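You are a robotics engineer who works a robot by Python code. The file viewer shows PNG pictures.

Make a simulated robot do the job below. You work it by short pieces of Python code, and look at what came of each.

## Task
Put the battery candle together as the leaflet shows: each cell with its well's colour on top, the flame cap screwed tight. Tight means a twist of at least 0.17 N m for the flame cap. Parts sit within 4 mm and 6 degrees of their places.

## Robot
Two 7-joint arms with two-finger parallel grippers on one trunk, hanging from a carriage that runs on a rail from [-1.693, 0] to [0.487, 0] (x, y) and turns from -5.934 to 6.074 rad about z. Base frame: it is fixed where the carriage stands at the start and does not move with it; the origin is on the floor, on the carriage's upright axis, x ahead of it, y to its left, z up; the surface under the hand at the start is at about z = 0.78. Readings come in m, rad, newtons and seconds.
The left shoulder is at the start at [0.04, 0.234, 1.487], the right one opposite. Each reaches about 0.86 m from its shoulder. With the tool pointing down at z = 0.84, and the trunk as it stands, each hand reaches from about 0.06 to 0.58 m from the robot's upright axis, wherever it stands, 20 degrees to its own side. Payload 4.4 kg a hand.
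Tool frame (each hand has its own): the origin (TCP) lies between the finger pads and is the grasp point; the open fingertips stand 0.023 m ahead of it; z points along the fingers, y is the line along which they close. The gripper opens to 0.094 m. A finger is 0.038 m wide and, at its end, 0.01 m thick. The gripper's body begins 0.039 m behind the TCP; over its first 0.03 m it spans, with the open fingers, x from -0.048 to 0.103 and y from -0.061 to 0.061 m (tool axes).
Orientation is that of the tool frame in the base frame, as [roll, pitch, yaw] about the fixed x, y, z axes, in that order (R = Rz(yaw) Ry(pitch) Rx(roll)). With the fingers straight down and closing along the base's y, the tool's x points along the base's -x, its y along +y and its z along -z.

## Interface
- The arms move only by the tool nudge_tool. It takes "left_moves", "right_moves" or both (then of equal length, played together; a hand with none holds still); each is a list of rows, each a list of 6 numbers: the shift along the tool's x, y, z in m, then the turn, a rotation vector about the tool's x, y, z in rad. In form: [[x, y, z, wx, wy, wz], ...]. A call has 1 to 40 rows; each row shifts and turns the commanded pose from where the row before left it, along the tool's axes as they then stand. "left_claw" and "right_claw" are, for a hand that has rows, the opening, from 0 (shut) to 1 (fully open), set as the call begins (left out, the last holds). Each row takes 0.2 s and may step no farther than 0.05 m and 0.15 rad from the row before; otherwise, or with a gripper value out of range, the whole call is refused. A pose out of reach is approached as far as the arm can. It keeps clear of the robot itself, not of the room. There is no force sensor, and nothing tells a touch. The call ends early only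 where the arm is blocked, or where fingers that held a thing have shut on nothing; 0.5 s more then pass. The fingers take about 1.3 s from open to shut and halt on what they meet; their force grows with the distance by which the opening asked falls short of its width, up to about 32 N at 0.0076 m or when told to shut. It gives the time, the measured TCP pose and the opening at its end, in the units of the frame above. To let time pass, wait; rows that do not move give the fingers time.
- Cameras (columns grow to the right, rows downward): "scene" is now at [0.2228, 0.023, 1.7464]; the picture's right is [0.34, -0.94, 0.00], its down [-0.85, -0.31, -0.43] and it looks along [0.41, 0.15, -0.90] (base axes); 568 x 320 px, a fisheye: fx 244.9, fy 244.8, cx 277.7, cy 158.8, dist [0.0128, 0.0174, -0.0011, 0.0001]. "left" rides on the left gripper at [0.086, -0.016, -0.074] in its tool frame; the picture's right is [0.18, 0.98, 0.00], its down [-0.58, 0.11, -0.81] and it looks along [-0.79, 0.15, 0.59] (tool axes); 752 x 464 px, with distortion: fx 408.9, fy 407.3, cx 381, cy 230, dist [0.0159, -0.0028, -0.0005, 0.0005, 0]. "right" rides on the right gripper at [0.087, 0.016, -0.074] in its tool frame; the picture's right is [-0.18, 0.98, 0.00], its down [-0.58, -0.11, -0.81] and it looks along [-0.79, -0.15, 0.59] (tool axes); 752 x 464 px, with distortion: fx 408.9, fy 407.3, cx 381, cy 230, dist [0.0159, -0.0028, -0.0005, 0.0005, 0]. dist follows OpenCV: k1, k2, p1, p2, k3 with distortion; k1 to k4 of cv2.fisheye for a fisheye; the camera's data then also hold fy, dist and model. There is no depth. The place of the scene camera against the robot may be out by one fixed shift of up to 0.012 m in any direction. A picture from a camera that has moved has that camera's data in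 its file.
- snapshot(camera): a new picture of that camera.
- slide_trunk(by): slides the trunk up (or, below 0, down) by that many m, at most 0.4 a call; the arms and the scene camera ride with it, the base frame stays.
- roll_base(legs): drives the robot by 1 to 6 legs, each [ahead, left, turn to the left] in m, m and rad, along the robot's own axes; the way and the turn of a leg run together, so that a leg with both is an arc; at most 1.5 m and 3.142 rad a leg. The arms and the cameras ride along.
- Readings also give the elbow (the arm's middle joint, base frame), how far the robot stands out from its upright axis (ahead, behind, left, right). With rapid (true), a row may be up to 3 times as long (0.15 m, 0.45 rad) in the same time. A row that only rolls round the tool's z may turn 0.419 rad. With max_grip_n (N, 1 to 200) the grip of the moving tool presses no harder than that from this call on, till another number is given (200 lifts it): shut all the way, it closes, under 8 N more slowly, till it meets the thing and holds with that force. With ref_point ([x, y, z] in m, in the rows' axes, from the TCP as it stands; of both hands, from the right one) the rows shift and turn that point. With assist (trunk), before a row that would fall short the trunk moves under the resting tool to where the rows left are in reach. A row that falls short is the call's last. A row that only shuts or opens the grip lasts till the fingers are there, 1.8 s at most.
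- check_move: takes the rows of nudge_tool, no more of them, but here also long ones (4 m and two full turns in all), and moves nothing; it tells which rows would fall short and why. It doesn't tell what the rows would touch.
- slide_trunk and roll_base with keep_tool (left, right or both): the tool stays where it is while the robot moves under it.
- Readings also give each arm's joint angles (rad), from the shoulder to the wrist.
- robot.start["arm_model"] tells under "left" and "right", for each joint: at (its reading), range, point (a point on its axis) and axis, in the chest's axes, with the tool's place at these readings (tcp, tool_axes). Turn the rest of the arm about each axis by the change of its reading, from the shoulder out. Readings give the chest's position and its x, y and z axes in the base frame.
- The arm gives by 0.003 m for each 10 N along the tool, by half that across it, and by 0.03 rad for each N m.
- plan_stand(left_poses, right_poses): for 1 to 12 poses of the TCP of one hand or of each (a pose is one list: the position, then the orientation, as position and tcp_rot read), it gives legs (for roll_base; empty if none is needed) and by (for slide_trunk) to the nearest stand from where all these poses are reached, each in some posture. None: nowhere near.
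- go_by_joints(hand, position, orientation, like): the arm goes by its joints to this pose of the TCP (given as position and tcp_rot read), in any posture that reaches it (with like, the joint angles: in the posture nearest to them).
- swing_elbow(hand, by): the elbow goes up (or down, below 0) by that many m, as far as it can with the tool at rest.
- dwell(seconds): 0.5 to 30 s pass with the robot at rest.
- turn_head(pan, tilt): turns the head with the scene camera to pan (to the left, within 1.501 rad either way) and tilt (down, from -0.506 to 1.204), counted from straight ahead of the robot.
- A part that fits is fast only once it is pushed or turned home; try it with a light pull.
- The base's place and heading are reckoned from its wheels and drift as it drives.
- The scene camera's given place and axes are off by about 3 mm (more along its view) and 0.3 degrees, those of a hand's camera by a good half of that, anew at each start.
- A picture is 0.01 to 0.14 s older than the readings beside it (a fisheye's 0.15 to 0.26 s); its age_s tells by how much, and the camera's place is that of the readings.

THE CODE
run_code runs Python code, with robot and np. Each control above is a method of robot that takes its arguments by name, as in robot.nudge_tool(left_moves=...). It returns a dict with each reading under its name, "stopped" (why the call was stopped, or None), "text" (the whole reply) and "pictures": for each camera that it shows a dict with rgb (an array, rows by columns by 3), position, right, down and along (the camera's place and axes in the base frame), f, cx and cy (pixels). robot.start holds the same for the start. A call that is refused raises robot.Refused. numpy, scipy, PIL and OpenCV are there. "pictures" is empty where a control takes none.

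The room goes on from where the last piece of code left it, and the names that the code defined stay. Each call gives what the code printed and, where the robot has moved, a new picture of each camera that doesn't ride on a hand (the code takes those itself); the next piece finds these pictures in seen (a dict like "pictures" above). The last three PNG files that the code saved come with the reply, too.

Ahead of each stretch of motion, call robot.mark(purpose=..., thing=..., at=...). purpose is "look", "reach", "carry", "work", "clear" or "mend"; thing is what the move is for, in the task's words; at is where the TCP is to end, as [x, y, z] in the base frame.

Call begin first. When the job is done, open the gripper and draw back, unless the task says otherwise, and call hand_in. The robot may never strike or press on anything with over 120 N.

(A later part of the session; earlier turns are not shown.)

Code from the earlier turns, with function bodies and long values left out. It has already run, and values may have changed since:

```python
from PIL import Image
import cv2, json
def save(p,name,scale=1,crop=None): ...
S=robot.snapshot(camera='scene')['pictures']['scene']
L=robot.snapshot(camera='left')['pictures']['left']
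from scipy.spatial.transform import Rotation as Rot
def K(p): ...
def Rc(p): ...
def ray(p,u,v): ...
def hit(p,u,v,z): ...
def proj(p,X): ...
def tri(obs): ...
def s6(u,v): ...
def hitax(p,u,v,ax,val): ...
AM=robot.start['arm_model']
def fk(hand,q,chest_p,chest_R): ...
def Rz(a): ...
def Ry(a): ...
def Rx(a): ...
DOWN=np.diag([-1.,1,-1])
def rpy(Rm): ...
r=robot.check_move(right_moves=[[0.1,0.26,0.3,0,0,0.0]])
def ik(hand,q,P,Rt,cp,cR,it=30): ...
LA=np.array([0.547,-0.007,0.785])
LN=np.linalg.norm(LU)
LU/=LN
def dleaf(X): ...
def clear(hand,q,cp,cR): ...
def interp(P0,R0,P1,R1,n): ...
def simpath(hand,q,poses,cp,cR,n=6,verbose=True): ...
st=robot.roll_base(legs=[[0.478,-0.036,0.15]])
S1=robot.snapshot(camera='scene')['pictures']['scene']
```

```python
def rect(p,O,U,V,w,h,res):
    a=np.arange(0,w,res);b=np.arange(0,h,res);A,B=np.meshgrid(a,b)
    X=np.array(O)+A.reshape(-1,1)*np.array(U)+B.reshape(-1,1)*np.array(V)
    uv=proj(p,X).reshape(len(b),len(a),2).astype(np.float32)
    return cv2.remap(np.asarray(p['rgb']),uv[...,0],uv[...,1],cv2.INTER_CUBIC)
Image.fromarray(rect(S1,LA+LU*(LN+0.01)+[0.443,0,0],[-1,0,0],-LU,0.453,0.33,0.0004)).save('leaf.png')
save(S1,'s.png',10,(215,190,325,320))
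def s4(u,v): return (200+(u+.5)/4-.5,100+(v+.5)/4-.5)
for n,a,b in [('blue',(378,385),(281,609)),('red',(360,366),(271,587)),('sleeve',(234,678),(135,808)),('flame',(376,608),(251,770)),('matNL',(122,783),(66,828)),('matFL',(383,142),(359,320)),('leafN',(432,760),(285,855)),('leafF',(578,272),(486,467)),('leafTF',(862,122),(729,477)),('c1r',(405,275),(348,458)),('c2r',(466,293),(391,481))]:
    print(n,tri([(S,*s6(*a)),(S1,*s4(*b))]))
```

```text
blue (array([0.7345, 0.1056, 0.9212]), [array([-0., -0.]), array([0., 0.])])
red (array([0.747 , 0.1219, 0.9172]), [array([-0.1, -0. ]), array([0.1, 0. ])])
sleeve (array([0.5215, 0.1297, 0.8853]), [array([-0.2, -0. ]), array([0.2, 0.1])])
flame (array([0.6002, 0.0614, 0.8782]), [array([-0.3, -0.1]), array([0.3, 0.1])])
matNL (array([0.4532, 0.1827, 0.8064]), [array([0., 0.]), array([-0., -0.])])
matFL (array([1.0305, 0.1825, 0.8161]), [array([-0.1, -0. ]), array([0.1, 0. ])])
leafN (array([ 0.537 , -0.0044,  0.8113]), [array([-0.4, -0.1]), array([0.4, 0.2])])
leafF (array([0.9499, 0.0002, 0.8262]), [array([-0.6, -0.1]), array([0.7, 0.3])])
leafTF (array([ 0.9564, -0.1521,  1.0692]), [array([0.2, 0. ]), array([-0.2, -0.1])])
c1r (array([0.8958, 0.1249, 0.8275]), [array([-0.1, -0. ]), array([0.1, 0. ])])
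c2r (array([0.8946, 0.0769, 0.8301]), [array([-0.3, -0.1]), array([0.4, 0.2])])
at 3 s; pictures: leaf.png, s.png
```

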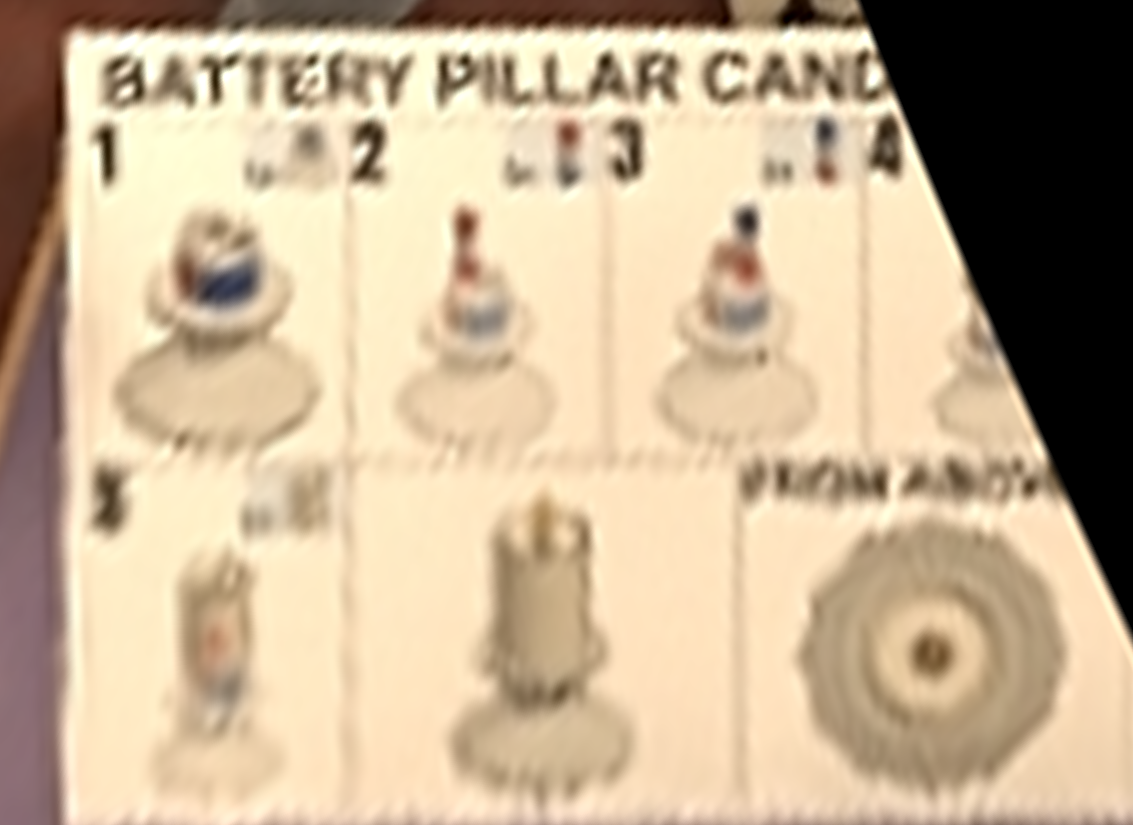

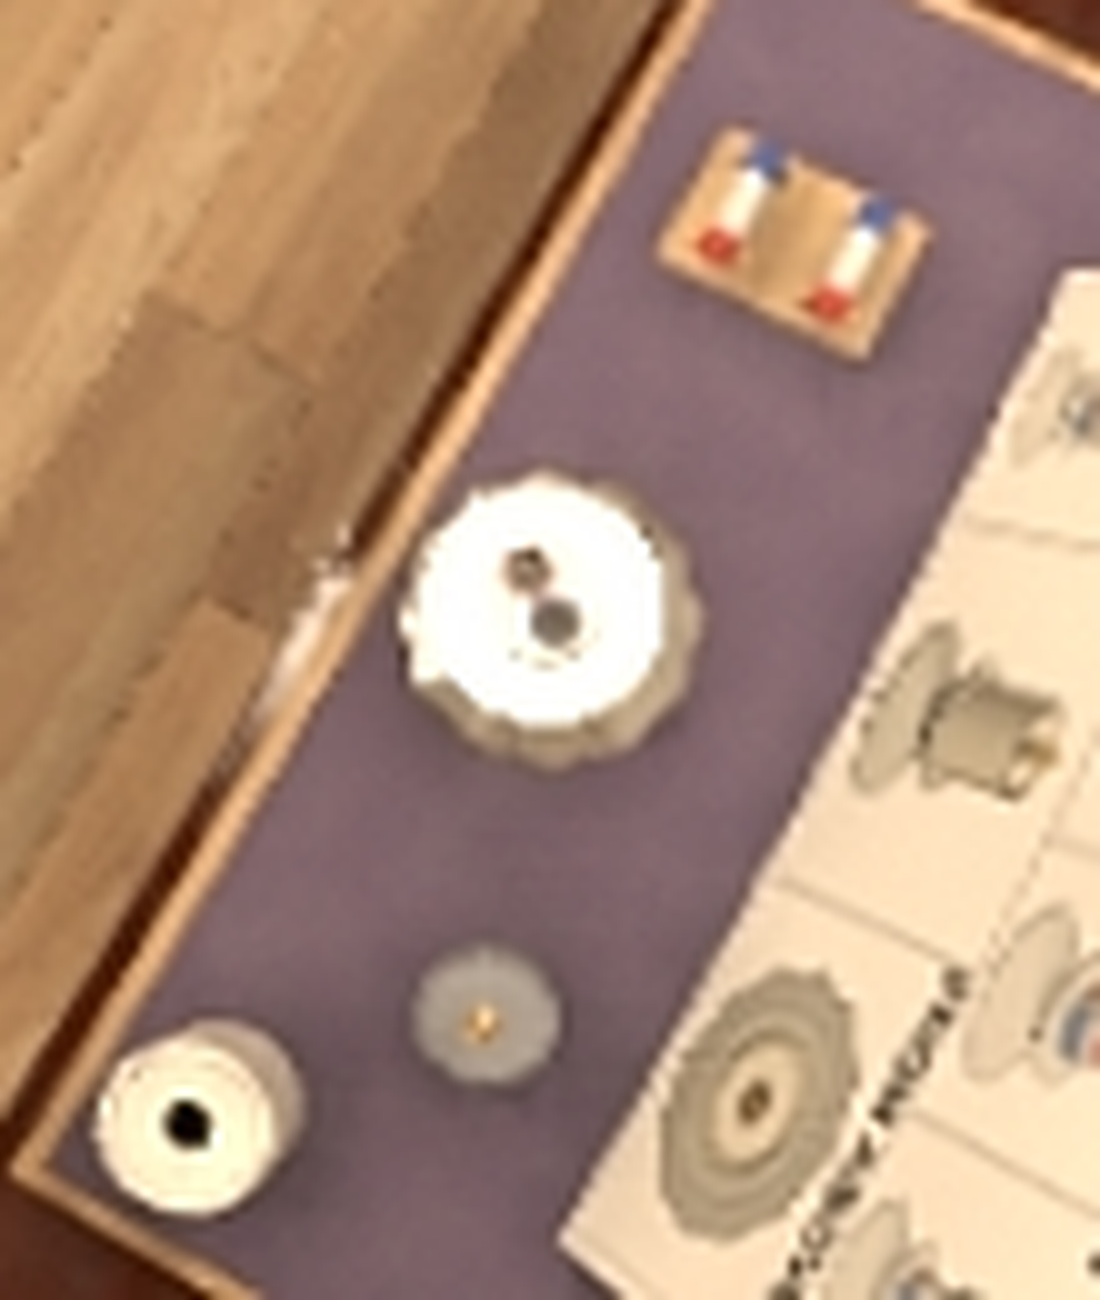

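```python
def chest(st): return np.array(st['chest position']),np.array(st['chest axes']).T
def swivels(hand,q,P,Rt,cp,cR,step=0.15,n=14):
    P=np.array(P,float)
    q=simpath(hand,q,[('',P,Rt)],cp,cR,verbose=False); res={0:q}
    for sg in (1,-1):
        qq=q.copy(); prev=None
        for k in range(1,n):
            p,Rm,pts,axs=fk(hand,qq,cp,cR); J=np.vstack([np.cross(axs,p-pts).T,axs.T]); nv=np.linalg.svd(J)[2][-1]
            if prev is None: nv*=sg*np.sign(nv[2])
            elif nv@prev<0: nv=-nv
            prev=nv; q2,e=ik(hand,qq+nv*step*2,P,Rt,cp,cR)
            if e>1e-3 or np.abs(q2-qq).max()<0.03: break
            qq=q2; res[sg*k]=qq
    return [res[k] for k in sorted(res)]
LA=np.array([0.54,-0.005,0.795]); 
cp,cR=chest(st)
for dz in (-0.05,):
  for name,P,Rt in [('hover',[0.62,0.07,0.98],DOWN),('cap',[0.605,0.06,0.83],DOWN),('screw',[0.742,0.113,0.95],DOWN)]:
    print(name,dz)
    for q in swivels('right',st['right_joint angles'],P,Rt,cp+[0,0,dz],cR):
        c=clear('right',q,cp+[0,0,dz],cR); print('   leaf %.3f miny %.2f'%c[:2],np.round(c[2],2),np.round(q,2))
```

```text
hover -0.05
   leaf 0.209 miny -0.23 [ 0.86 -0.02  1.35] [ 1.38 -0.38 -2.5   2.04  0.92 -0.94  2.87]
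   leaf 0.209 miny -0.23 [ 0.86 -0.04  1.33] [ 1.33 -0.32 -2.46  2.04  0.91 -1.01  2.8 ]
   leaf 0.209 miny -0.23 [ 0.87 -0.09  1.29] [ 1.21 -0.19 -2.35  2.04  0.88 -1.17  2.66]
   leaf 0.166 miny -0.23 [ 0.86 -0.13  1.24] [ 1.07 -0.07 -2.23  2.04  0.83 -1.32  2.52]
   leaf 0.122 miny -0.23 [ 0.84 -0.17  1.2 ] [ 0.93  0.03 -2.1   2.04  0.76 -1.46  2.38]
   leaf 0.084 miny -0.23 [ 0.81 -0.2   1.16] [ 0.78  0.1  -1.97  2.04  0.67 -1.58  2.24]
   leaf 0.054 miny -0.23 [ 0.77 -0.22  1.13] [ 0.63  0.15 -1.82  2.04  0.57 -1.69  2.09]
   leaf 0.033 miny -0.24 [ 0.72 -0.24  1.1 ] [ 0.48  0.18 -1.68  2.04  0.46 -1.78  1.94]
   leaf 0.017 miny -0.25 [ 0.68 -0.25  1.08] [ 0.32  0.19 -1.54  2.04  0.34 -1.84  1.78]
   leaf 0.007 miny -0.25 [ 0.63 -0.25  1.07] [ 0.17  0.17 -1.4   2.04  0.21 -1.89  1.61]
   leaf 0.006 miny -0.24 [ 0.58 -0.24  1.06] [ 0.03  0.14 -1.26  2.04  0.07 -1.91  1.44]
   leaf 0.000 miny -0.23 [ 0.53 -0.23  1.06] [-0.11  0.08 -1.14  2.04 -0.07 -1.91  1.26]
   leaf 0.035 miny -0.23 [ 0.48 -0.21  1.07] [-0.24  0.01 -1.01  2.04 -0.21 -1.89  1.08]
   leaf 0.078 miny -0.23 [ 0.43 -0.19  1.08] [-0.37 -0.08 -0.9   2.04 -0.35 -1.84  0.91]
   leaf 0.120 miny -0.23 [ 0.39 -0.16  1.11] [-0.49 -0.18 -0.79  2.04 -0.47 -1.77  0.73]
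   leaf 0.159 miny -0.23 [ 0.35 -0.12  1.13] [-0.61 -0.31 -0.69  2.04 -0.59 -1.67  0.57]
   leaf 0.179 miny -0.23 [ 0.34 -0.1   1.15] [-0.67 -0.38 -0.64  2.04 -0.65 -1.61  0.48]
cap -0.05
   leaf 0.127 miny -0.23 [ 0.81 -0.1   1.2 ] [ 0.92 -0.2  -2.55  1.61  0.72 -0.97  2.57]
   leaf 0.088 miny -0.23 [ 0.8  -0.13  1.17] [ 0.83 -0.09 -2.4   1.61  0.66 -1.07  2.42]
   leaf 0.049 miny -0.23 [ 0.78 -0.17  1.14] [ 0.72  0.02 -2.24  1.61  0.58 -1.17  2.27]
   leaf 0.017 miny -0.23 [ 0.75 -0.21  1.12] [ 0.59  0.1  -2.07  1.61  0.5  -1.26  2.12]
   leaf 0.001 miny -0.23 [ 0.71 -0.23  1.1 ] [ 0.46  0.15 -1.9   1.61  0.4  -1.33  1.96]
   leaf 0.011 miny -0.25 [ 0.67 -0.25  1.08] [ 0.32  0.19 -1.72  1.61  0.3  -1.39  1.81]
   leaf 0.004 miny -0.26 [ 0.63 -0.26  1.07] [ 0.18  0.2  -1.54  1.61  0.19 -1.42  1.66]
   leaf 0.002 miny -0.26 [ 0.58 -0.26  1.06] [ 0.04  0.18 -1.36  1.61  0.08 -1.45  1.5 ]
   leaf 0.005 miny -0.25 [ 0.53 -0.25  1.06] [-0.09  0.14 -1.18  1.61 -0.03 -1.45  1.34]
   leaf 0.017 miny -0.24 [ 0.49 -0.24  1.07] [-0.22  0.07 -1.01  1.61 -0.15 -1.43  1.18]
   leaf 0.046 miny -0.23 [ 0.44 -0.21  1.08] [-0.34 -0.01 -0.85  1.61 -0.26 -1.4   1.01]
   leaf 0.079 miny -0.23 [ 0.41 -0.18  1.09] [-0.44 -0.12 -0.69  1.61 -0.38 -1.35  0.85]
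   leaf 0.107 miny -0.23 [ 0.38 -0.14  1.11] [-0.53 -0.25 -0.54  1.61 -0.48 -1.27  0.68]
   leaf 0.126 miny -0.23 [ 0.36 -0.1   1.14] [-0.6  -0.38 -0.4   1.61 -0.57 -1.19  0.53]
screw -0.05
   leaf 0.232 miny -0.23 [ 0.87 -0.04  1.37] [ 1.46 -0.33 -2.55  1.72  1.21 -0.68  2.43]
   leaf 0.232 miny -0.23 [ 0.88 -0.05  1.36] [ 1.42 -0.28 -2.49  1.72  1.19 -0.75  2.39]
   leaf 0.226 miny -0.23 [ 0.88 -0.09  1.32] [ 1.31 -0.16 -2.36  1.72  1.12 -0.91  2.29]
   leaf 0.188 miny -0.23 [ 0.88 -0.13  1.28] [ 1.19 -0.06 -2.21  1.72  1.04 -1.07  2.18]
   leaf 0.150 miny -0.23 [ 0.87 -0.16  1.24] [ 1.06  0.03 -2.05  1.72  0.95 -1.22  2.08]
   leaf 0.113 miny -0.23 [ 0.84 -0.19  1.2 ] [ 0.92  0.09 -1.89  1.72  0.85 -1.36  1.97]
   leaf 0.081 miny -0.23 [ 0.81 -0.2   1.16] [ 0.77  0.12 -1.73  1.72  0.75 -1.48  1.85]
   leaf 0.054 miny -0.23 [ 0.77 -0.21  1.13] [ 0.63  0.13 -1.57  1.72  0.63 -1.58  1.72]
   leaf 0.032 miny -0.23 [ 0.73 -0.21  1.11] [ 0.48  0.12 -1.41  1.72  0.5  -1.67  1.58]
   leaf 0.017 miny -0.23 [ 0.69 -0.21  1.09] [ 0.35  0.09 -1.25  1.72  0.36 -1.74  1.44]
   leaf 0.007 miny -0.23 [ 0.64 -0.2   1.07] [ 0.22  0.03 -1.1   1.72  0.21 -1.78  1.28]
   leaf 0.006 miny -0.23 [ 0.6  -0.18  1.07] [ 0.1  -0.04 -0.96  1.72  0.06 -1.8   1.12]
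   leaf 0.005 miny -0.23 [ 0.56 -0.15  1.07] [-0.01 -0.13 -0.83  1.72 -0.1  -1.8   0.96]
   leaf 0.040 miny -0.23 [ 0.52 -0.12  1.08] [-0.11 -0.23 -0.7   1.72 -0.25 -1.77  0.79]
   leaf 0.090 miny -0.23 [ 0.49 -0.09  1.09] [-0.21 -0.35 -0.58  1.72 -0.41 -1.72  0.63]
   leaf 0.104 miny -0.23 [ 0.48 -0.08  1.1 ] [-0.23 -0.38 -0.55  1.72 -0.45 -1.7   0.59]
at 3 s; pictures: none, as the robot has not moved
```

```python
def pose(st,h): return np.array(st[h+'_position']),Rot.from_euler('xyz',st[h+'_tcp_rot']).as_matrix()
CMD={h:pose(st,h) for h in ('left','right')}
LOG=[]
def dense(P0,R0,wps,smooth):
    Ps=[P0];Qs=[Rot.from_matrix(R0).as_quat()]
    for P,Rt in wps:
        P=np.array(P,float)
        d=max(np.linalg.norm(P-P0)/0.04,Rot.from_matrix(Rt@R0.T).magnitude()/0.14); n=max(2,int(d*40))
        for p,r in interp(P0,R0,P,Rt,n):
            q=Rot.from_matrix(r).as_quat(); Ps.append(p); Qs.append(q if q@Qs[-1]>0 else -q)
        P0,R0=P,Rt
    A=np.c_[np.array(Ps),np.array(Qs)]
    k=min(smooth,len(A)-2)
    if len(wps)>1 and k>1:
        B=np.vstack([2*A[0]-A[k:0:-1],A,2*A[-1]-A[-2:-k-2:-1]]); w=np.hanning(2*k+3)[1:-1]; w/=w.sum()
        A=np.array([np.convolve(B[:,i],w,'valid') for i in range(7)]).T
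    return A[:,:3],Rot.from_quat(A[:,3:])
def plan(h,wps,v=0.04,w=0.135,smooth=50,n=None,start=None):
    P0,R0=start or CMD[h]; Ps,Rs=dense(P0,R0,wps,smooth)
    c=np.r_[0,np.cumsum(np.maximum(np.linalg.norm(np.diff(Ps,axis=0),axis=1)/v,(Rs[1:]*Rs[:-1].inv()).magnitude()/w)+1e-9)]
    N=n or (int(np.ceil(c[-1]+1.0)) if c[-1]>2 else max(1,int(np.ceil(c[-1]))))
    wt=np.ones(N)
    if N>3: wt[0]=wt[-1]=0.5
    s=np.cumsum(wt)/wt.sum()*c[-1]; s[-1]=c[-1]
    from scipy.spatial.transform import Slerp
    RR=Slerp(c,Rs)(s).as_matrix(); PP=np.array([np.interp(s,c,Ps[:,i]) for i in range(3)]).T
    rows=[]
    for p,r in zip(PP,RR):
        rows.append(np.r_[R0.T@(p-P0),Rot.from_matrix(R0.T@r).as_rotvec()].tolist()); P0,R0=p,r
    return rows,list(zip(PP,RR))
def preview(h,wps,every=3,**k):
    rows,ps=plan(h,wps,**k); cp,cR=chest(st); q=st[h+'_joint angles']
    for i,(p,r) in enumerate(ps):
        q,e=ik(h,q,p,r,cp,cR); c=clear(h,q,cp,cR)
        if i%every==0 or i==len(ps)-1: print(i,np.round(p,3),'cam',np.round(p+r@[0.086,-0.016 if h=='left' else 0.016,-0.074],3),'e%.3f leaf %.3f'%(e,c[0]),'elb',np.round(c[2],2),np.round(q,2))
    print(len(rows),robot.check_move(**{h+'_moves':rows})['text'])
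def report(h):
    P,Rm=pose(st,h); print(h,'t',st['time'],'stopped',st['stopped'],'pos',P,'err mm',np.round((P-CMD[h][0])*1e3,1),'rot err',np.round(Rot.from_matrix(Rm@CMD[h][1].T).as_rotvec(),4),'open',st[h+'_opening'],'q',st[h+'_joint angles'],'elbow',st[h+'_elbow'])
def go(h,wps,claw=None,grip=None,**k):
    global st
    rows,ps=plan(h,wps,**k); a={h+'_moves':rows}
    if claw is not None: a[h+'_claw']=claw
    if grip is not None: a['max_grip_n']=grip
    st=robot.nudge_tool(**a); CMD[h]=ps[-1]; LOG.append((h,CMD[h],{k:v for k,v in st.items() if k!='pictures'})); report(h)
    if st['stopped']: print(st['text'])
    return st
PIC={}
def snap(cam,name,scale=1.5):
    p=robot.snapshot(camera=cam)['pictures'][cam]; p['st']={k:v for k,v in st.items() if k!='pictures'}; p['cmd']=dict(CMD); PIC[name]=p; save(p,name+'.png',scale); return p
robot.mark(purpose='reach',thing='cell for the red well',at=[0.90,0.077,0.83])
wps=[([0.858,0.145,0.965],Ry(-0.07)@DOWN)]
preview('left',wps)
go('left',wps,claw=0.38)
snap('left','a1');
```

```text
0 [0.934 0.378 1.052] cam [0.851 0.35  1.126] e0.000 leaf 0.512 elb [0.62 0.46 1.21] [ 0.46  0.61 -0.59  1.55  0.74 -1.64  0.46]
3 [0.899 0.27  1.012] cam [0.812 0.248 1.083] e0.000 leaf 0.399 elb [0.6  0.42 1.18] [ 0.36  0.49 -0.71  1.67  0.59 -1.61  0.59]
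6 [0.864 0.163 0.972] cam [0.773 0.146 1.04 ] e0.000 leaf 0.286 elb [0.59 0.36 1.15] [ 0.3   0.34 -0.85  1.67  0.4  -1.56  0.7 ]
7 [0.858 0.145 0.965] cam [0.767 0.129 1.033] e0.000 leaf 0.267 elb [0.59 0.35 1.14] [ 0.29  0.31 -0.88  1.66  0.37 -1.55  0.71]
8 every row is in reach
left t 5.0 stopped None pos [0.8604 0.1437 0.9648] err mm [ 2.4 -1.3 -0.2] rot err [ 0.0026 -0.003  -0.0014] open 0.0353 q [0.283, 0.307, -0.867, 1.658, 0.365, -1.557, 0.703] elbow [0.5909, 0.3452, 1.1428]
at 5 s; pictures: scene, a1.png
```

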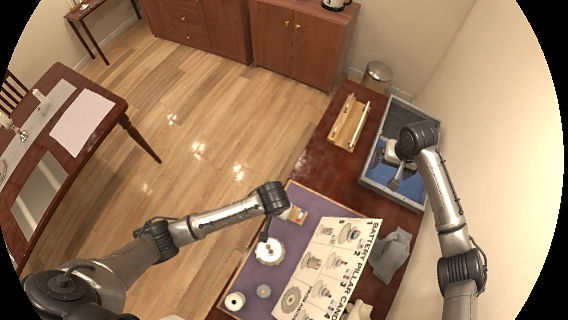

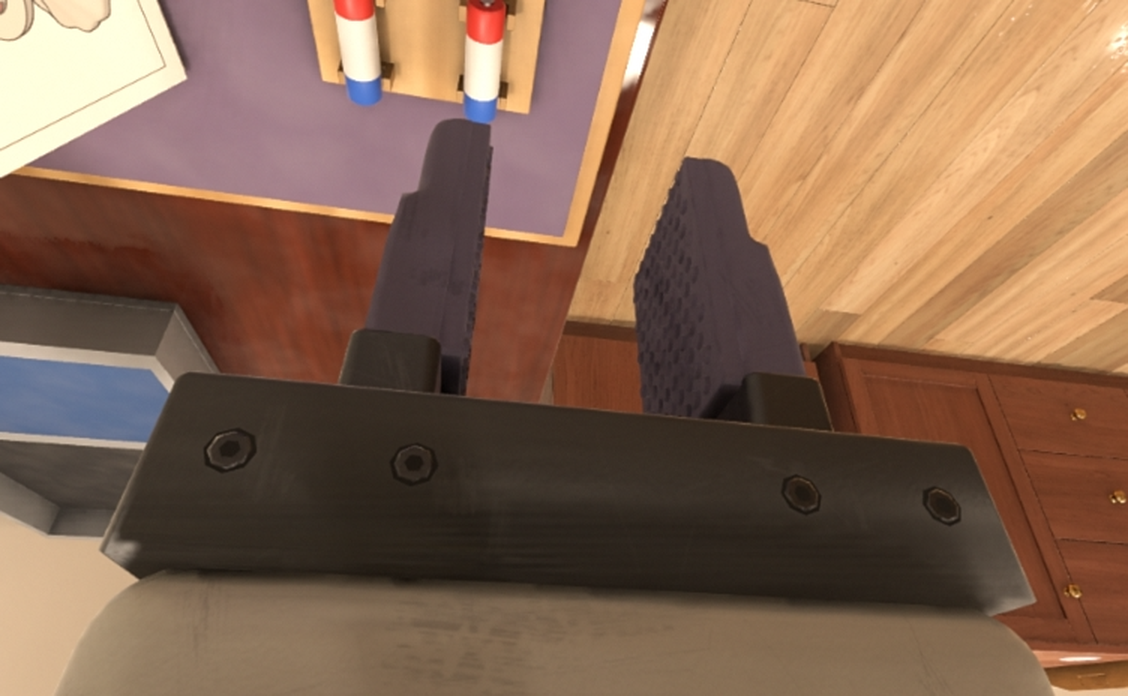

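```python
A1=PIC['a1']
def h15(u,v): return ((u+.5)/1.5-.5,(v+.5)/1.5-.5)
def s10(u,v): return (215+(u+.5)/10-.5,190+(v+.5)/10-.5)
print('matFL',tri([(A1,*h15(577,246)),(S1,*s4(359,320))]))
print('leafF',tri([(A1,*h15(186,78)),(S1,*s4(486,467))]))
print('boardFL',tri([(A1,*h15(529,113)),(S1,*s10(725,125))]))
print('boardFR',tri([(A1,*h15(323,81)),(S1,*s10(935,228))]))
print('c far blue',tri([(A1,*h15(364,88)),(S1,*s10(876,214))]))
print('c near blue',tri([(A1,*h15(481,107)),(S1,*s10(767,158))]))
print('c near red',tri([(A1,*h15(485,20)),(S1,*s10(718,246))]))
cp,cR=chest(st); print(fk('left',st['left_joint angles'],cp,cR)[:2], pose(st,'left'),cp,st['robot x, y, heading'])
P,Rm=pose(st,'left'); print(Rm.T@(A1['position']-P), Rm.T@Rc(A1))
save(A1,'z.png',5,(190,0,390,110))
```

```text
matFL (array([1.0399, 0.183 , 0.7905]), [array([3.8, 0.5]), array([0.8, 0.3])])
leafF (array([0.9529, 0.0006, 0.8083]), [array([3.7, 3.2]), array([0.2, 0.6])])
boardFL (array([0.9452, 0.144 , 0.8027]), [array([6.7, 2.3]), array([1. , 0.7])])
boardFR (array([0.9456, 0.0541, 0.8041]), [array([2.6, 2. ]), array([0.2, 0.4])])
c far blue (array([0.9355, 0.0756, 0.8185]), [array([5.1, 3.6]), array([0.5, 0.7])])
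c near blue (array([0.9374, 0.1227, 0.8148]), [array([6.1, 2.8]), array([0.8, 0.7])])
c near red (array([0.8944, 0.1223, 0.825 ]), [array([7.1, 4.3]), array([0.7, 0.8])])
(array([0.8594, 0.1442, 0.9656]), array([[-0.9975,  0.    ,  0.0711],
       [ 0.0002,  1.    ,  0.002 ],
       [-0.0711,  0.002 , -0.9975]])) (array([0.8604, 0.1437, 0.9648]), array([[-0.9973,  0.0014,  0.0729],
       [ 0.0016,  1.    ,  0.0025],
       [-0.0729,  0.0026, -0.9973]])) [0.4787 0.0007 1.487 ] [0.48, 0.002, 0.146]
[ 0.0866 -0.0155 -0.0764] [[ 0.1861 -0.5827 -0.791 ]
 [ 0.9825  0.11    0.1502]
 [-0.0005 -0.8053  0.593 ]]
at 5 s; pictures: z.png
```

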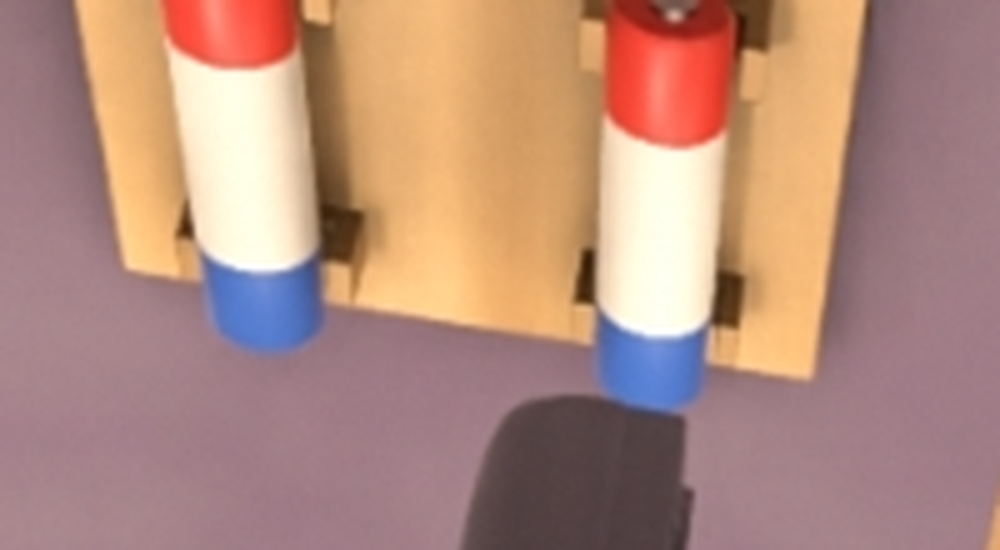

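```python
RG1=Ry(-0.22)@DOWN
go('left',[([0.884,0.080,0.892],RG1)],v=0.03)
A2=snap('left','a2')
save(A2,'z.png',5,(270,0,500,200))
```

```text
left t 6.5 stopped None pos [0.8826 0.0808 0.8948] err mm [-1.4  0.8  2.8] rot err [ 0.0016 -0.002   0.0019] open 0.0353 q [0.286, 0.136, -0.942, 1.34, 0.162, -1.246, 0.754] elbow [0.6019, 0.2818, 1.1315]
at 7 s; pictures: scene, a2.png, z.png
```

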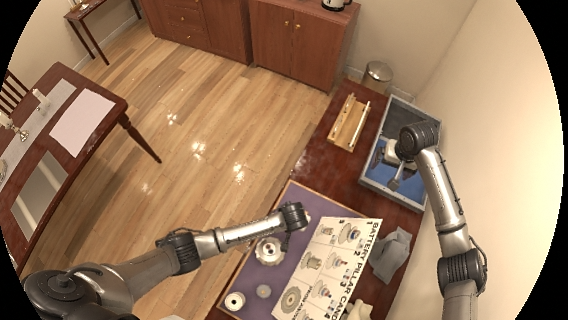

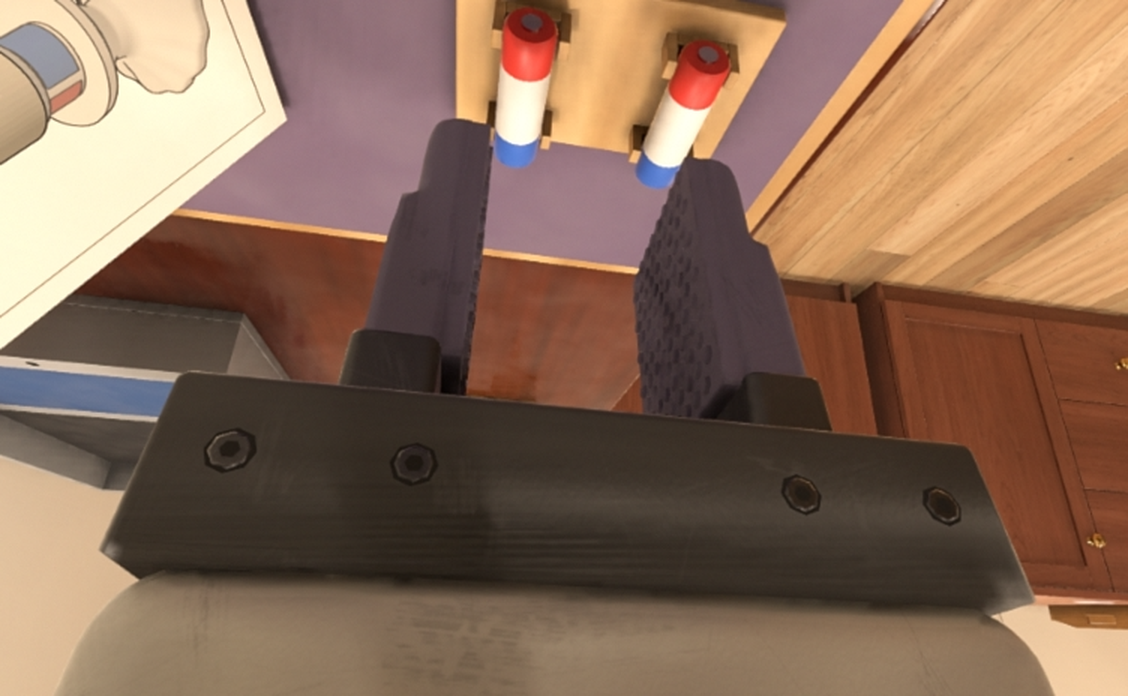

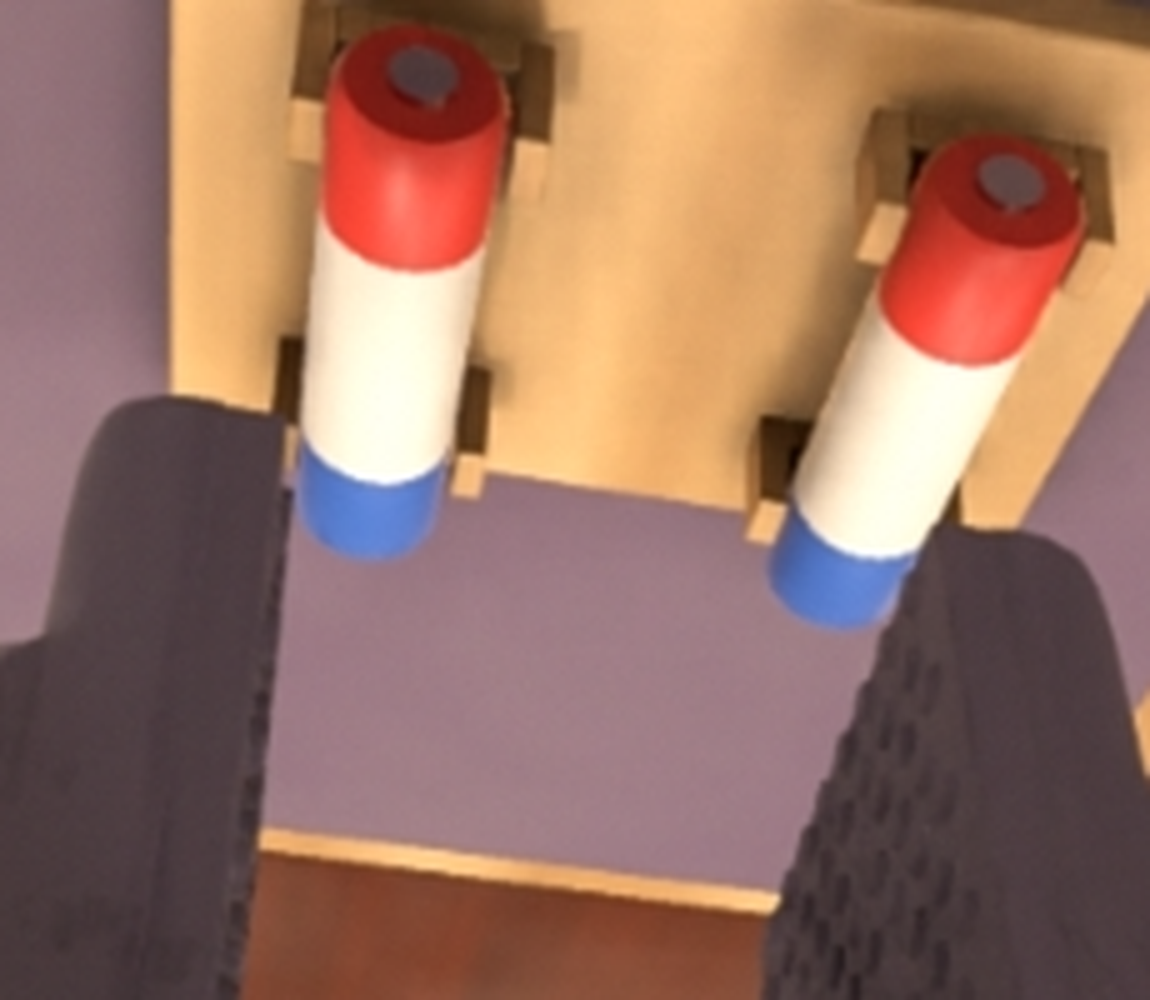

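```python
L['st']=robot.start
def fkst(s,h):
    cp,cR=chest(s); return fk(h,s[h+'_joint angles'],cp,cR)[:2]
for p in (L,A1,A2):
    P,Rm=fkst(p['st'],'left'); P2,R2=pose(p['st'],'left')
    print('fk',Rm.T@(p['position']-P),'read',R2.T@(p['position']-P2),'cmd',(p['cmd']['left'][1].T@(p['position']-p['cmd']['left'][0])) if 'cmd' in p else '', Rot.from_matrix(Rm.T@Rc(p)).as_rotvec(),Rot.from_matrix(R2.T@Rc(p)).as_rotvec())
def z1(u,v): return (190+(u+.5)/5-.5,(v+.5)/5-.5)
def z2(u,v): return (270+(u+.5)/5-.5,(v+.5)/5-.5)
print('leafF',tri([(A1,*h15(186,78)),(A2,*h15(287,120))]))
print('boardFR',tri([(A1,*z1(124,268)),(A2,*z2(172,397))]))
print('post far R top near-outer',tri([(A1,*z1(354,264)),(A2,*z2(487,456))]))
print('post far R top far-outer',tri([(A1,*z1(353,302)),(A2,*z2(479,497))]))
print('post near L top near-outer',tri([(A1,*z1(572,302)),(A2,*z2(759,499))]))
print('post near L red top far-outer',tri([(A1,*z1(582,68)),(A2,*z2(857,257))]))
print('post far R red top far-outer',tri([(A1,*z1(331,24)),(A2,*z2(541,201))]))
print('nub near',tri([(A1,*z1(675,0)),(A2,*z2(1011,181))]))
# finger outline in the tool frame
CAMT={'left':np.array([0.086,-0.016,-0.074]),'right':np.array([0.087,0.016,-0.074])}
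P,Rm=fkst(A2['st'],'left'); T=dict(A2); T['position']=CAMT['left']; M=Rm.T@Rc(A2); T['right'],T['down'],T['along']=M.T
for uv in [(684,158),(635,278),(642,410),(727,385),(703,418)]: print(uv,hitax(T,*h15(*uv),1,0.0176))
for uv in [(490,126),(465,392)]: print(uv,hitax(T,*h15(*uv),1,-0.0176))
for uv in [(551,121),(500,201),(617,268)]: print(uv,hitax(T,*uv,1,0.047))
for uv in [(216,65),(232,163)]: print(uv,hitax(T,*uv,1,-0.047))
```

```text
fk [ 0.0885 -0.0169 -0.076 ] read [ 0.0871 -0.0153 -0.0757] cmd  [-0.7787 -0.6474  1.2774] [-0.7788 -0.6444  1.2767]
fk [ 0.0859 -0.016  -0.0753] read [ 0.0866 -0.0155 -0.0764] cmd [ 0.0845 -0.0169 -0.0757] [-0.7794 -0.6456  1.2756] [-0.7781 -0.6438  1.2747]
fk [ 0.0869 -0.0171 -0.0747] read [ 0.0862 -0.0167 -0.0739] cmd [ 0.087  -0.0162 -0.0767] [-0.7803 -0.6457  1.2768] [-0.7773 -0.647   1.275 ]
leafF (array([ 0.963 , -0.0096,  0.7937]), [array([-0.5,  0.1]), array([ 0.6, -0.3])])
boardFR (array([0.9565, 0.0471, 0.7873]), [array([ 0.5, -0.5]), array([-0.6,  0.5])])
post far R top near-outer (array([0.9387, 0.0801, 0.8036]), [array([-0.6,  0.6]), array([ 0.8, -0.8])])
post far R top far-outer (array([0.9431, 0.08  , 0.805 ]), [array([-0.5,  0.5]), array([ 0.7, -0.7])])
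post near L top near-outer (array([0.9381, 0.1074, 0.8043]), [array([-0.3,  0.3]), array([ 0.4, -0.4])])
post near L red top far-outer (array([0.9077, 0.1077, 0.8038]), [array([-0.4,  0.5]), array([ 0.6, -0.7])])
post far R red top far-outer (array([0.9078, 0.0798, 0.8039]), [array([-0.3,  0.3]), array([ 0.4, -0.5])])
nub near (array([0.898 , 0.1177, 0.8034]), [array([-0.2,  0.3]), array([ 0.4, -0.5])])
(684, 158) [0.02   0.0176 0.0211]
(635, 278) [-0.0139  0.0176  0.0216]
(642, 410) [-0.0165  0.0176 -0.0118]
(727, 385) [ 0.0209  0.0176 -0.0293]
(703, 418) [ 0.0117  0.0176 -0.0293]
(490, 126) [ 0.037  -0.0176 -0.0032]
(465, 392) [-0.0166 -0.0176 -0.0115]
(551, 121) [0.0189 0.047  0.0222]
(500, 201) [-0.0169  0.047   0.0215]
(617, 268) [ 0.0214  0.047  -0.0291]
(216, 65) [ 0.0181 -0.047   0.0244]
(232, 163) [-0.0189 -0.047   0.0254]
at 7 s; pictures: none, as the robot has not moved
```

```python
from scipy.optimize import least_squares
from scipy.ndimage import map_coordinates, gaussian_filter
from PIL import ImageDraw
def overlay(p,curves,crop,scale,name,gain=1):
    im=Image.fromarray(np.clip(np.asarray(p['rgb'])*float(gain),0,255).astype(np.uint8)).crop(crop); im=im.resize((im.width*scale,im.height*scale),Image.BICUBIC); d=ImageDraw.Draw(im)
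    for X in curves:
        uv=(proj(p,X)-crop[:2]+.5)*scale-.5
        for u,v in uv: d.ellipse([u-1,v-1,u+1,v+1],fill=(0,255,0))
    im.save(name)
def edges(p,X,rng=3.0,thr=6):
    # strongest colour edge along the normal of the projected curve
    uv=proj(p,X); t=np.gradient(uv,axis=0); nrm=np.c_[-t[:,1],t[:,0]]; nrm/=np.linalg.norm(nrm,axis=1)[:,None]
    if 'g' not in p: p['g']=gaussian_filter(np.asarray(p['rgb']).astype(float),(0.6,0.6,0))
    s=np.arange(-rng-0.5,rng+0.51,0.125); pts=uv[:,None,:]+nrm[:,None,:]*s[None,:,None]
    val=np.stack([map_coordinates(p['g'][...,c],[pts[...,1],pts[...,0]],order=3,mode='nearest') for c in range(3)],-1)
    g=np.linalg.norm(val[:,8:]-val[:,:-8],axis=2); i=g.argmax(1); e=uv+nrm*s[4:-4][i][:,None]
    H,W=p['g'].shape[:2]
    ok=(g.max(1)>thr)&(i>0)&(i<g.shape[1]-1)&(e[:,0]>1)&(e[:,1]>1)&(e[:,0]<W-2)&(e[:,1]<H-2)
    return e,nrm,ok
def fit(model,x0,rngs=(4,2.5,1.5),prior=None):
    x=np.array(x0,float)
    for rg in rngs:
        E=[edges(p,X,rg) for p,X in model(x)]
        def res(x):
            r=[(((proj(p,X)-e)*n).sum(1))[ok] for (p,X),(e,n,ok) in zip(model(x),E)]
            if prior: r.append(prior(x))
            return np.concatenate(r)
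        o=least_squares(res,x,loss='soft_l1',f_scale=0.3,x_scale=1e-3); x=o.x
    print('rms',np.sqrt(np.mean(o.fun**2)).round(3),'n',len(o.fun)); return x
def shifted(p,d): 
    if 'g' not in p: p['g']=gaussian_filter(np.asarray(p['rgb']).astype(float),(0.6,0.6,0))
    q=dict(p); q['position']=p['position']+d; return q
def arcx(x,y,z,r,a0,a1,n=25):
    a=np.radians(np.linspace(a0,a1,n)); return np.c_[np.full(n,x),y+r*np.sin(a),z+r*np.cos(a)]
def cellmodel(x):
    xa,ya,xb,yb,z,r,l1,l2,l3,sa,sb=x[:11]; B1=shifted(A1,x[11:14]); out=[]
    for (x0,y0,s) in ((xa,ya,sa),(xb,yb,sb)):
        for p in (B1,A2):
            c=np.degrees(np.arctan2(p['position'][1]-y0,p['position'][2]-z))
            for l in (l1,l2,l3): out.append((p,arcx(x0+l,y0+s*l/0.05,z,r,c-70,c+(70 if not(p is A2 and y0>0.1 and l>0.02) else 35))))
        out.append((A2,arcx(x0,y0,z,r,-180,180,40)))
    return out
xc=fit(cellmodel,[0.8995,0.070,0.8995,0.1177,0.8045,0.007,0.0125,0.0375,0.05,0,0,0,0,0],prior=lambda x:x[11:14]/0.0004)
print(xc)
overlay(A2,[X for p,X in cellmodel(xc) if p is A2],(310,0,510,135),6,'z.png')
overlay(shifted(A1,xc[11:]),[X for p,X in cellmodel(xc) if p is not A2],(205,0,365,90),8,'z1.png')
```

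```text
rms 0.343 n 372
[ 0.8981  0.0684  0.8977  0.1169  0.805   0.0065  0.013   0.0386  0.0496
  0.0003  0.0004  0.0005 -0.0006  0.0002]
at 7 s; pictures: z.png, z1.png
```

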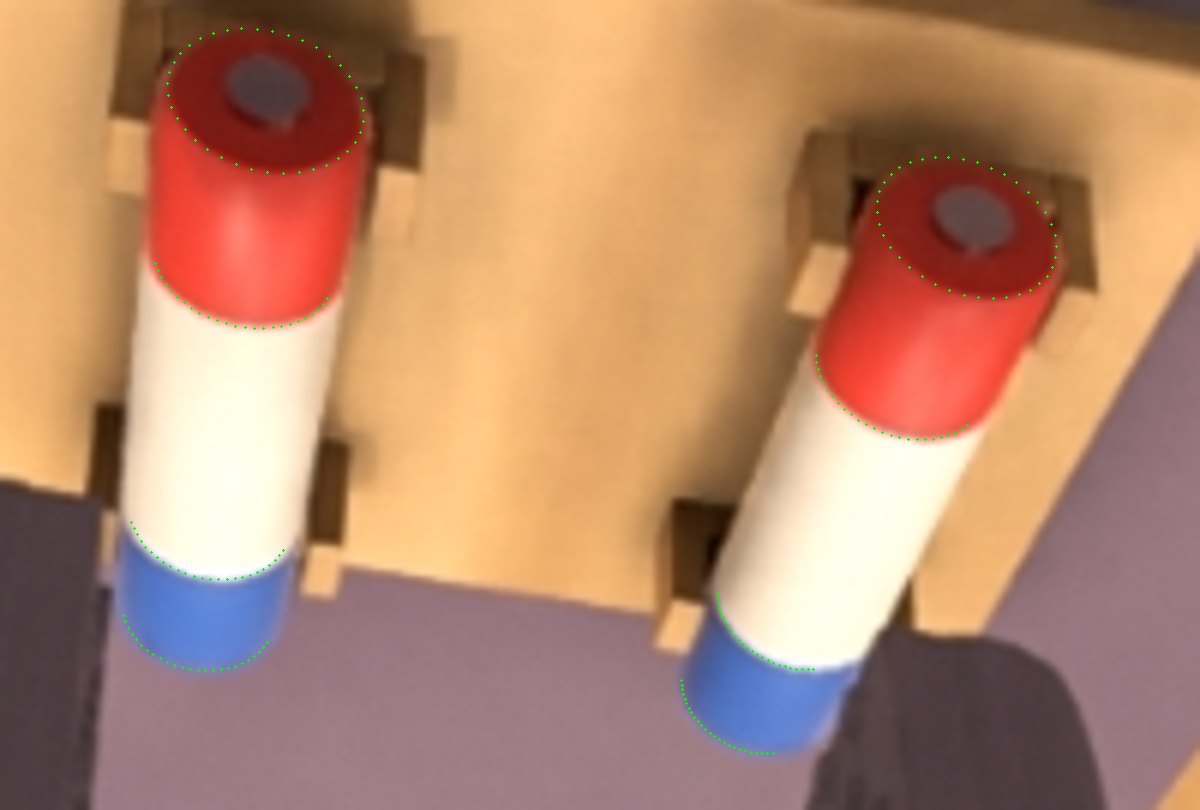

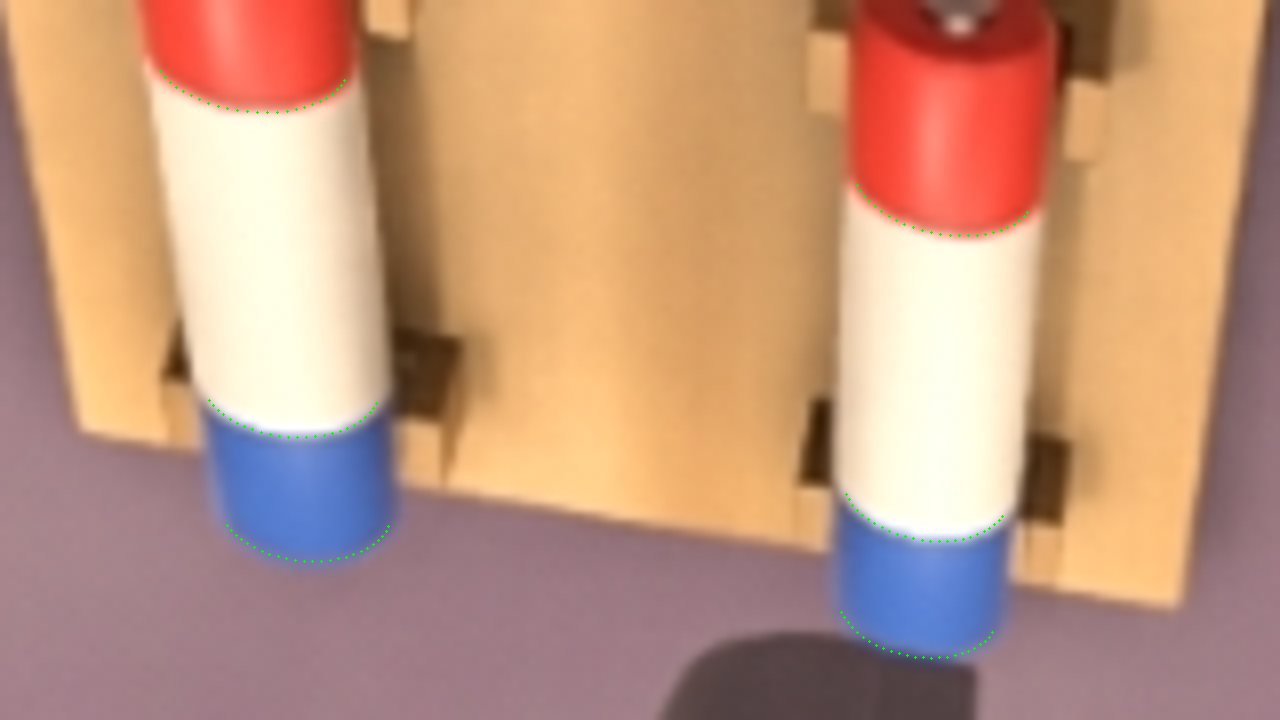

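```python
def sil(p,P0,P1,r,side,n=12):
    P0=np.array(P0);P1=np.array(P1);a=(P1-P0)/np.linalg.norm(P1-P0); d=p['position']-P0; d=d-a*(d@a); D=np.linalg.norm(d); d/=D; b=np.cross(a,d)*side
    o=r*(d*r/D+b*np.sqrt(1-(r/D)**2)); return np.linspace(P0+o,P1+o,n)
def cellmodel(x):
    xa,ya,xb,yb,z,r,l1,l2,l3,sa,sb=x[:11]; B1=shifted(A1,x[11:14]); re=x[14]; out=[]
    for (x0,y0,s) in ((xa,ya,sa),(xb,yb,sb)):
        for p in (B1,A2):
            c=np.degrees(np.arctan2(p['position'][1]-y0,p['position'][2]-z))
            for l in (l1,l2,l3): out.append((p,arcx(x0+l,y0+s*l/0.05,z,r,c-65,c+(65 if not(p is A2 and y0>0.1 and l>0.02) else 35))))
            for sd in (1,-1): 
                out.append((p,sil(p,[x0+0.015,y0+s*.3,z],[x0+0.03,y0+s*.6,z],r,sd)))
                out.append((p,sil(p,[x0+0.006,y0+s*.1,z],[x0+0.012,y0+s*.25,z],r,sd)))
        out.append((A2,arcx(x0,y0,z,re,-70,70,25)))
    return out
x0=np.r_[xc,0.0065]; x0[5]=0.007; x0[4]-=0.0003
xc=fit(cellmodel,x0,rngs=(2.5,1.5,1.5),prior=lambda x:x[11:14]/0.0004); print(xc)
B1=shifted(A1,xc[11:14])
def zz(crop,s): return lambda u,v:(crop[0]+(u+.5)/s-.5,crop[1]+(v+.5)/s-.5)
f2=zz((310,0),6); f1=zz((205,0),8)
for n,a,b in [('farR blue near-outer',(446,421),(344,547)),('farR blue far-outer',(444,481),(335,597)),('nearL blue near-outer',(798,484),(670,599)),('nearL red near-outer',(811,30),(813,240)),('nearL red far-outer',(811,109),(788,309)),('nearR red near-outer',(1110,82),(1099,294)),('farR red far-outer',(409,38),(410,241))]:
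    print(n,tri([(B1,*f1(*a)),(A2,*f2(*b))]))
for uv in [(110,117),(108,190),(421,172),(410,241),(344,547),(335,597),(302,594)]: print(uv,hit(A2,*f2(*uv),0.804))
save(L,'z.png',6,(470,100,680,300)); save(L,'z1.png',5,(80,40,280,280))
Image.fromarray(np.clip(np.array(Image.open('z.png'))*1.8,0,255).astype(np.uint8)).save('z.png')
Image.fromarray(np.clip(np.array(Image.open('z1.png'))*1.8,0,255).astype(np.uint8)).save('z1.png')
```

```text
rms 0.294 n 518
[ 0.8969  0.0683  0.8966  0.1165  0.8067  0.0071  0.0119  0.0372  0.0481
  0.0003  0.0002 -0.0002 -0.0012  0.0001  0.0062]
farR blue near-outer (array([0.9362, 0.0796, 0.8062]), [array([-0.3,  0.2]), array([ 0.4, -0.4])])
farR blue far-outer (array([0.9403, 0.0795, 0.8079]), [array([-0.2,  0.1]), array([ 0.2, -0.2])])
nearL blue near-outer (array([0.9363, 0.1067, 0.8062]), [array([-0.1,  0. ]), array([ 0.1, -0.1])])
nearL red near-outer (array([0.9001, 0.1067, 0.8061]), [array([ 0. , -0.1]), array([-0.,  0.])])
nearL red far-outer (array([0.9057, 0.1068, 0.8064]), [array([-0.1,  0.1]), array([ 0.2, -0.2])])
nearR red near-outer (array([0.8996, 0.1274, 0.8067]), [array([-0.1,  0.2]), array([ 0.2, -0.3])])
farR red far-outer (array([0.9055, 0.0793, 0.807 ]), [array([ 0.1, -0.2]), array([-0.2,  0.2])])
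(110, 117) [0.9025 0.0583 0.804 ]
(108, 190) [0.9083 0.0585 0.804 ]
(421, 172) [0.9022 0.0795 0.804 ]
(410, 241) [0.908  0.0797 0.804 ]
(344, 547) [0.9389 0.0797 0.804 ]
(335, 597) [0.9449 0.0799 0.804 ]
(302, 594) [0.9452 0.0771 0.804 ]
at 7 s; pictures: z.png, z1.png
```

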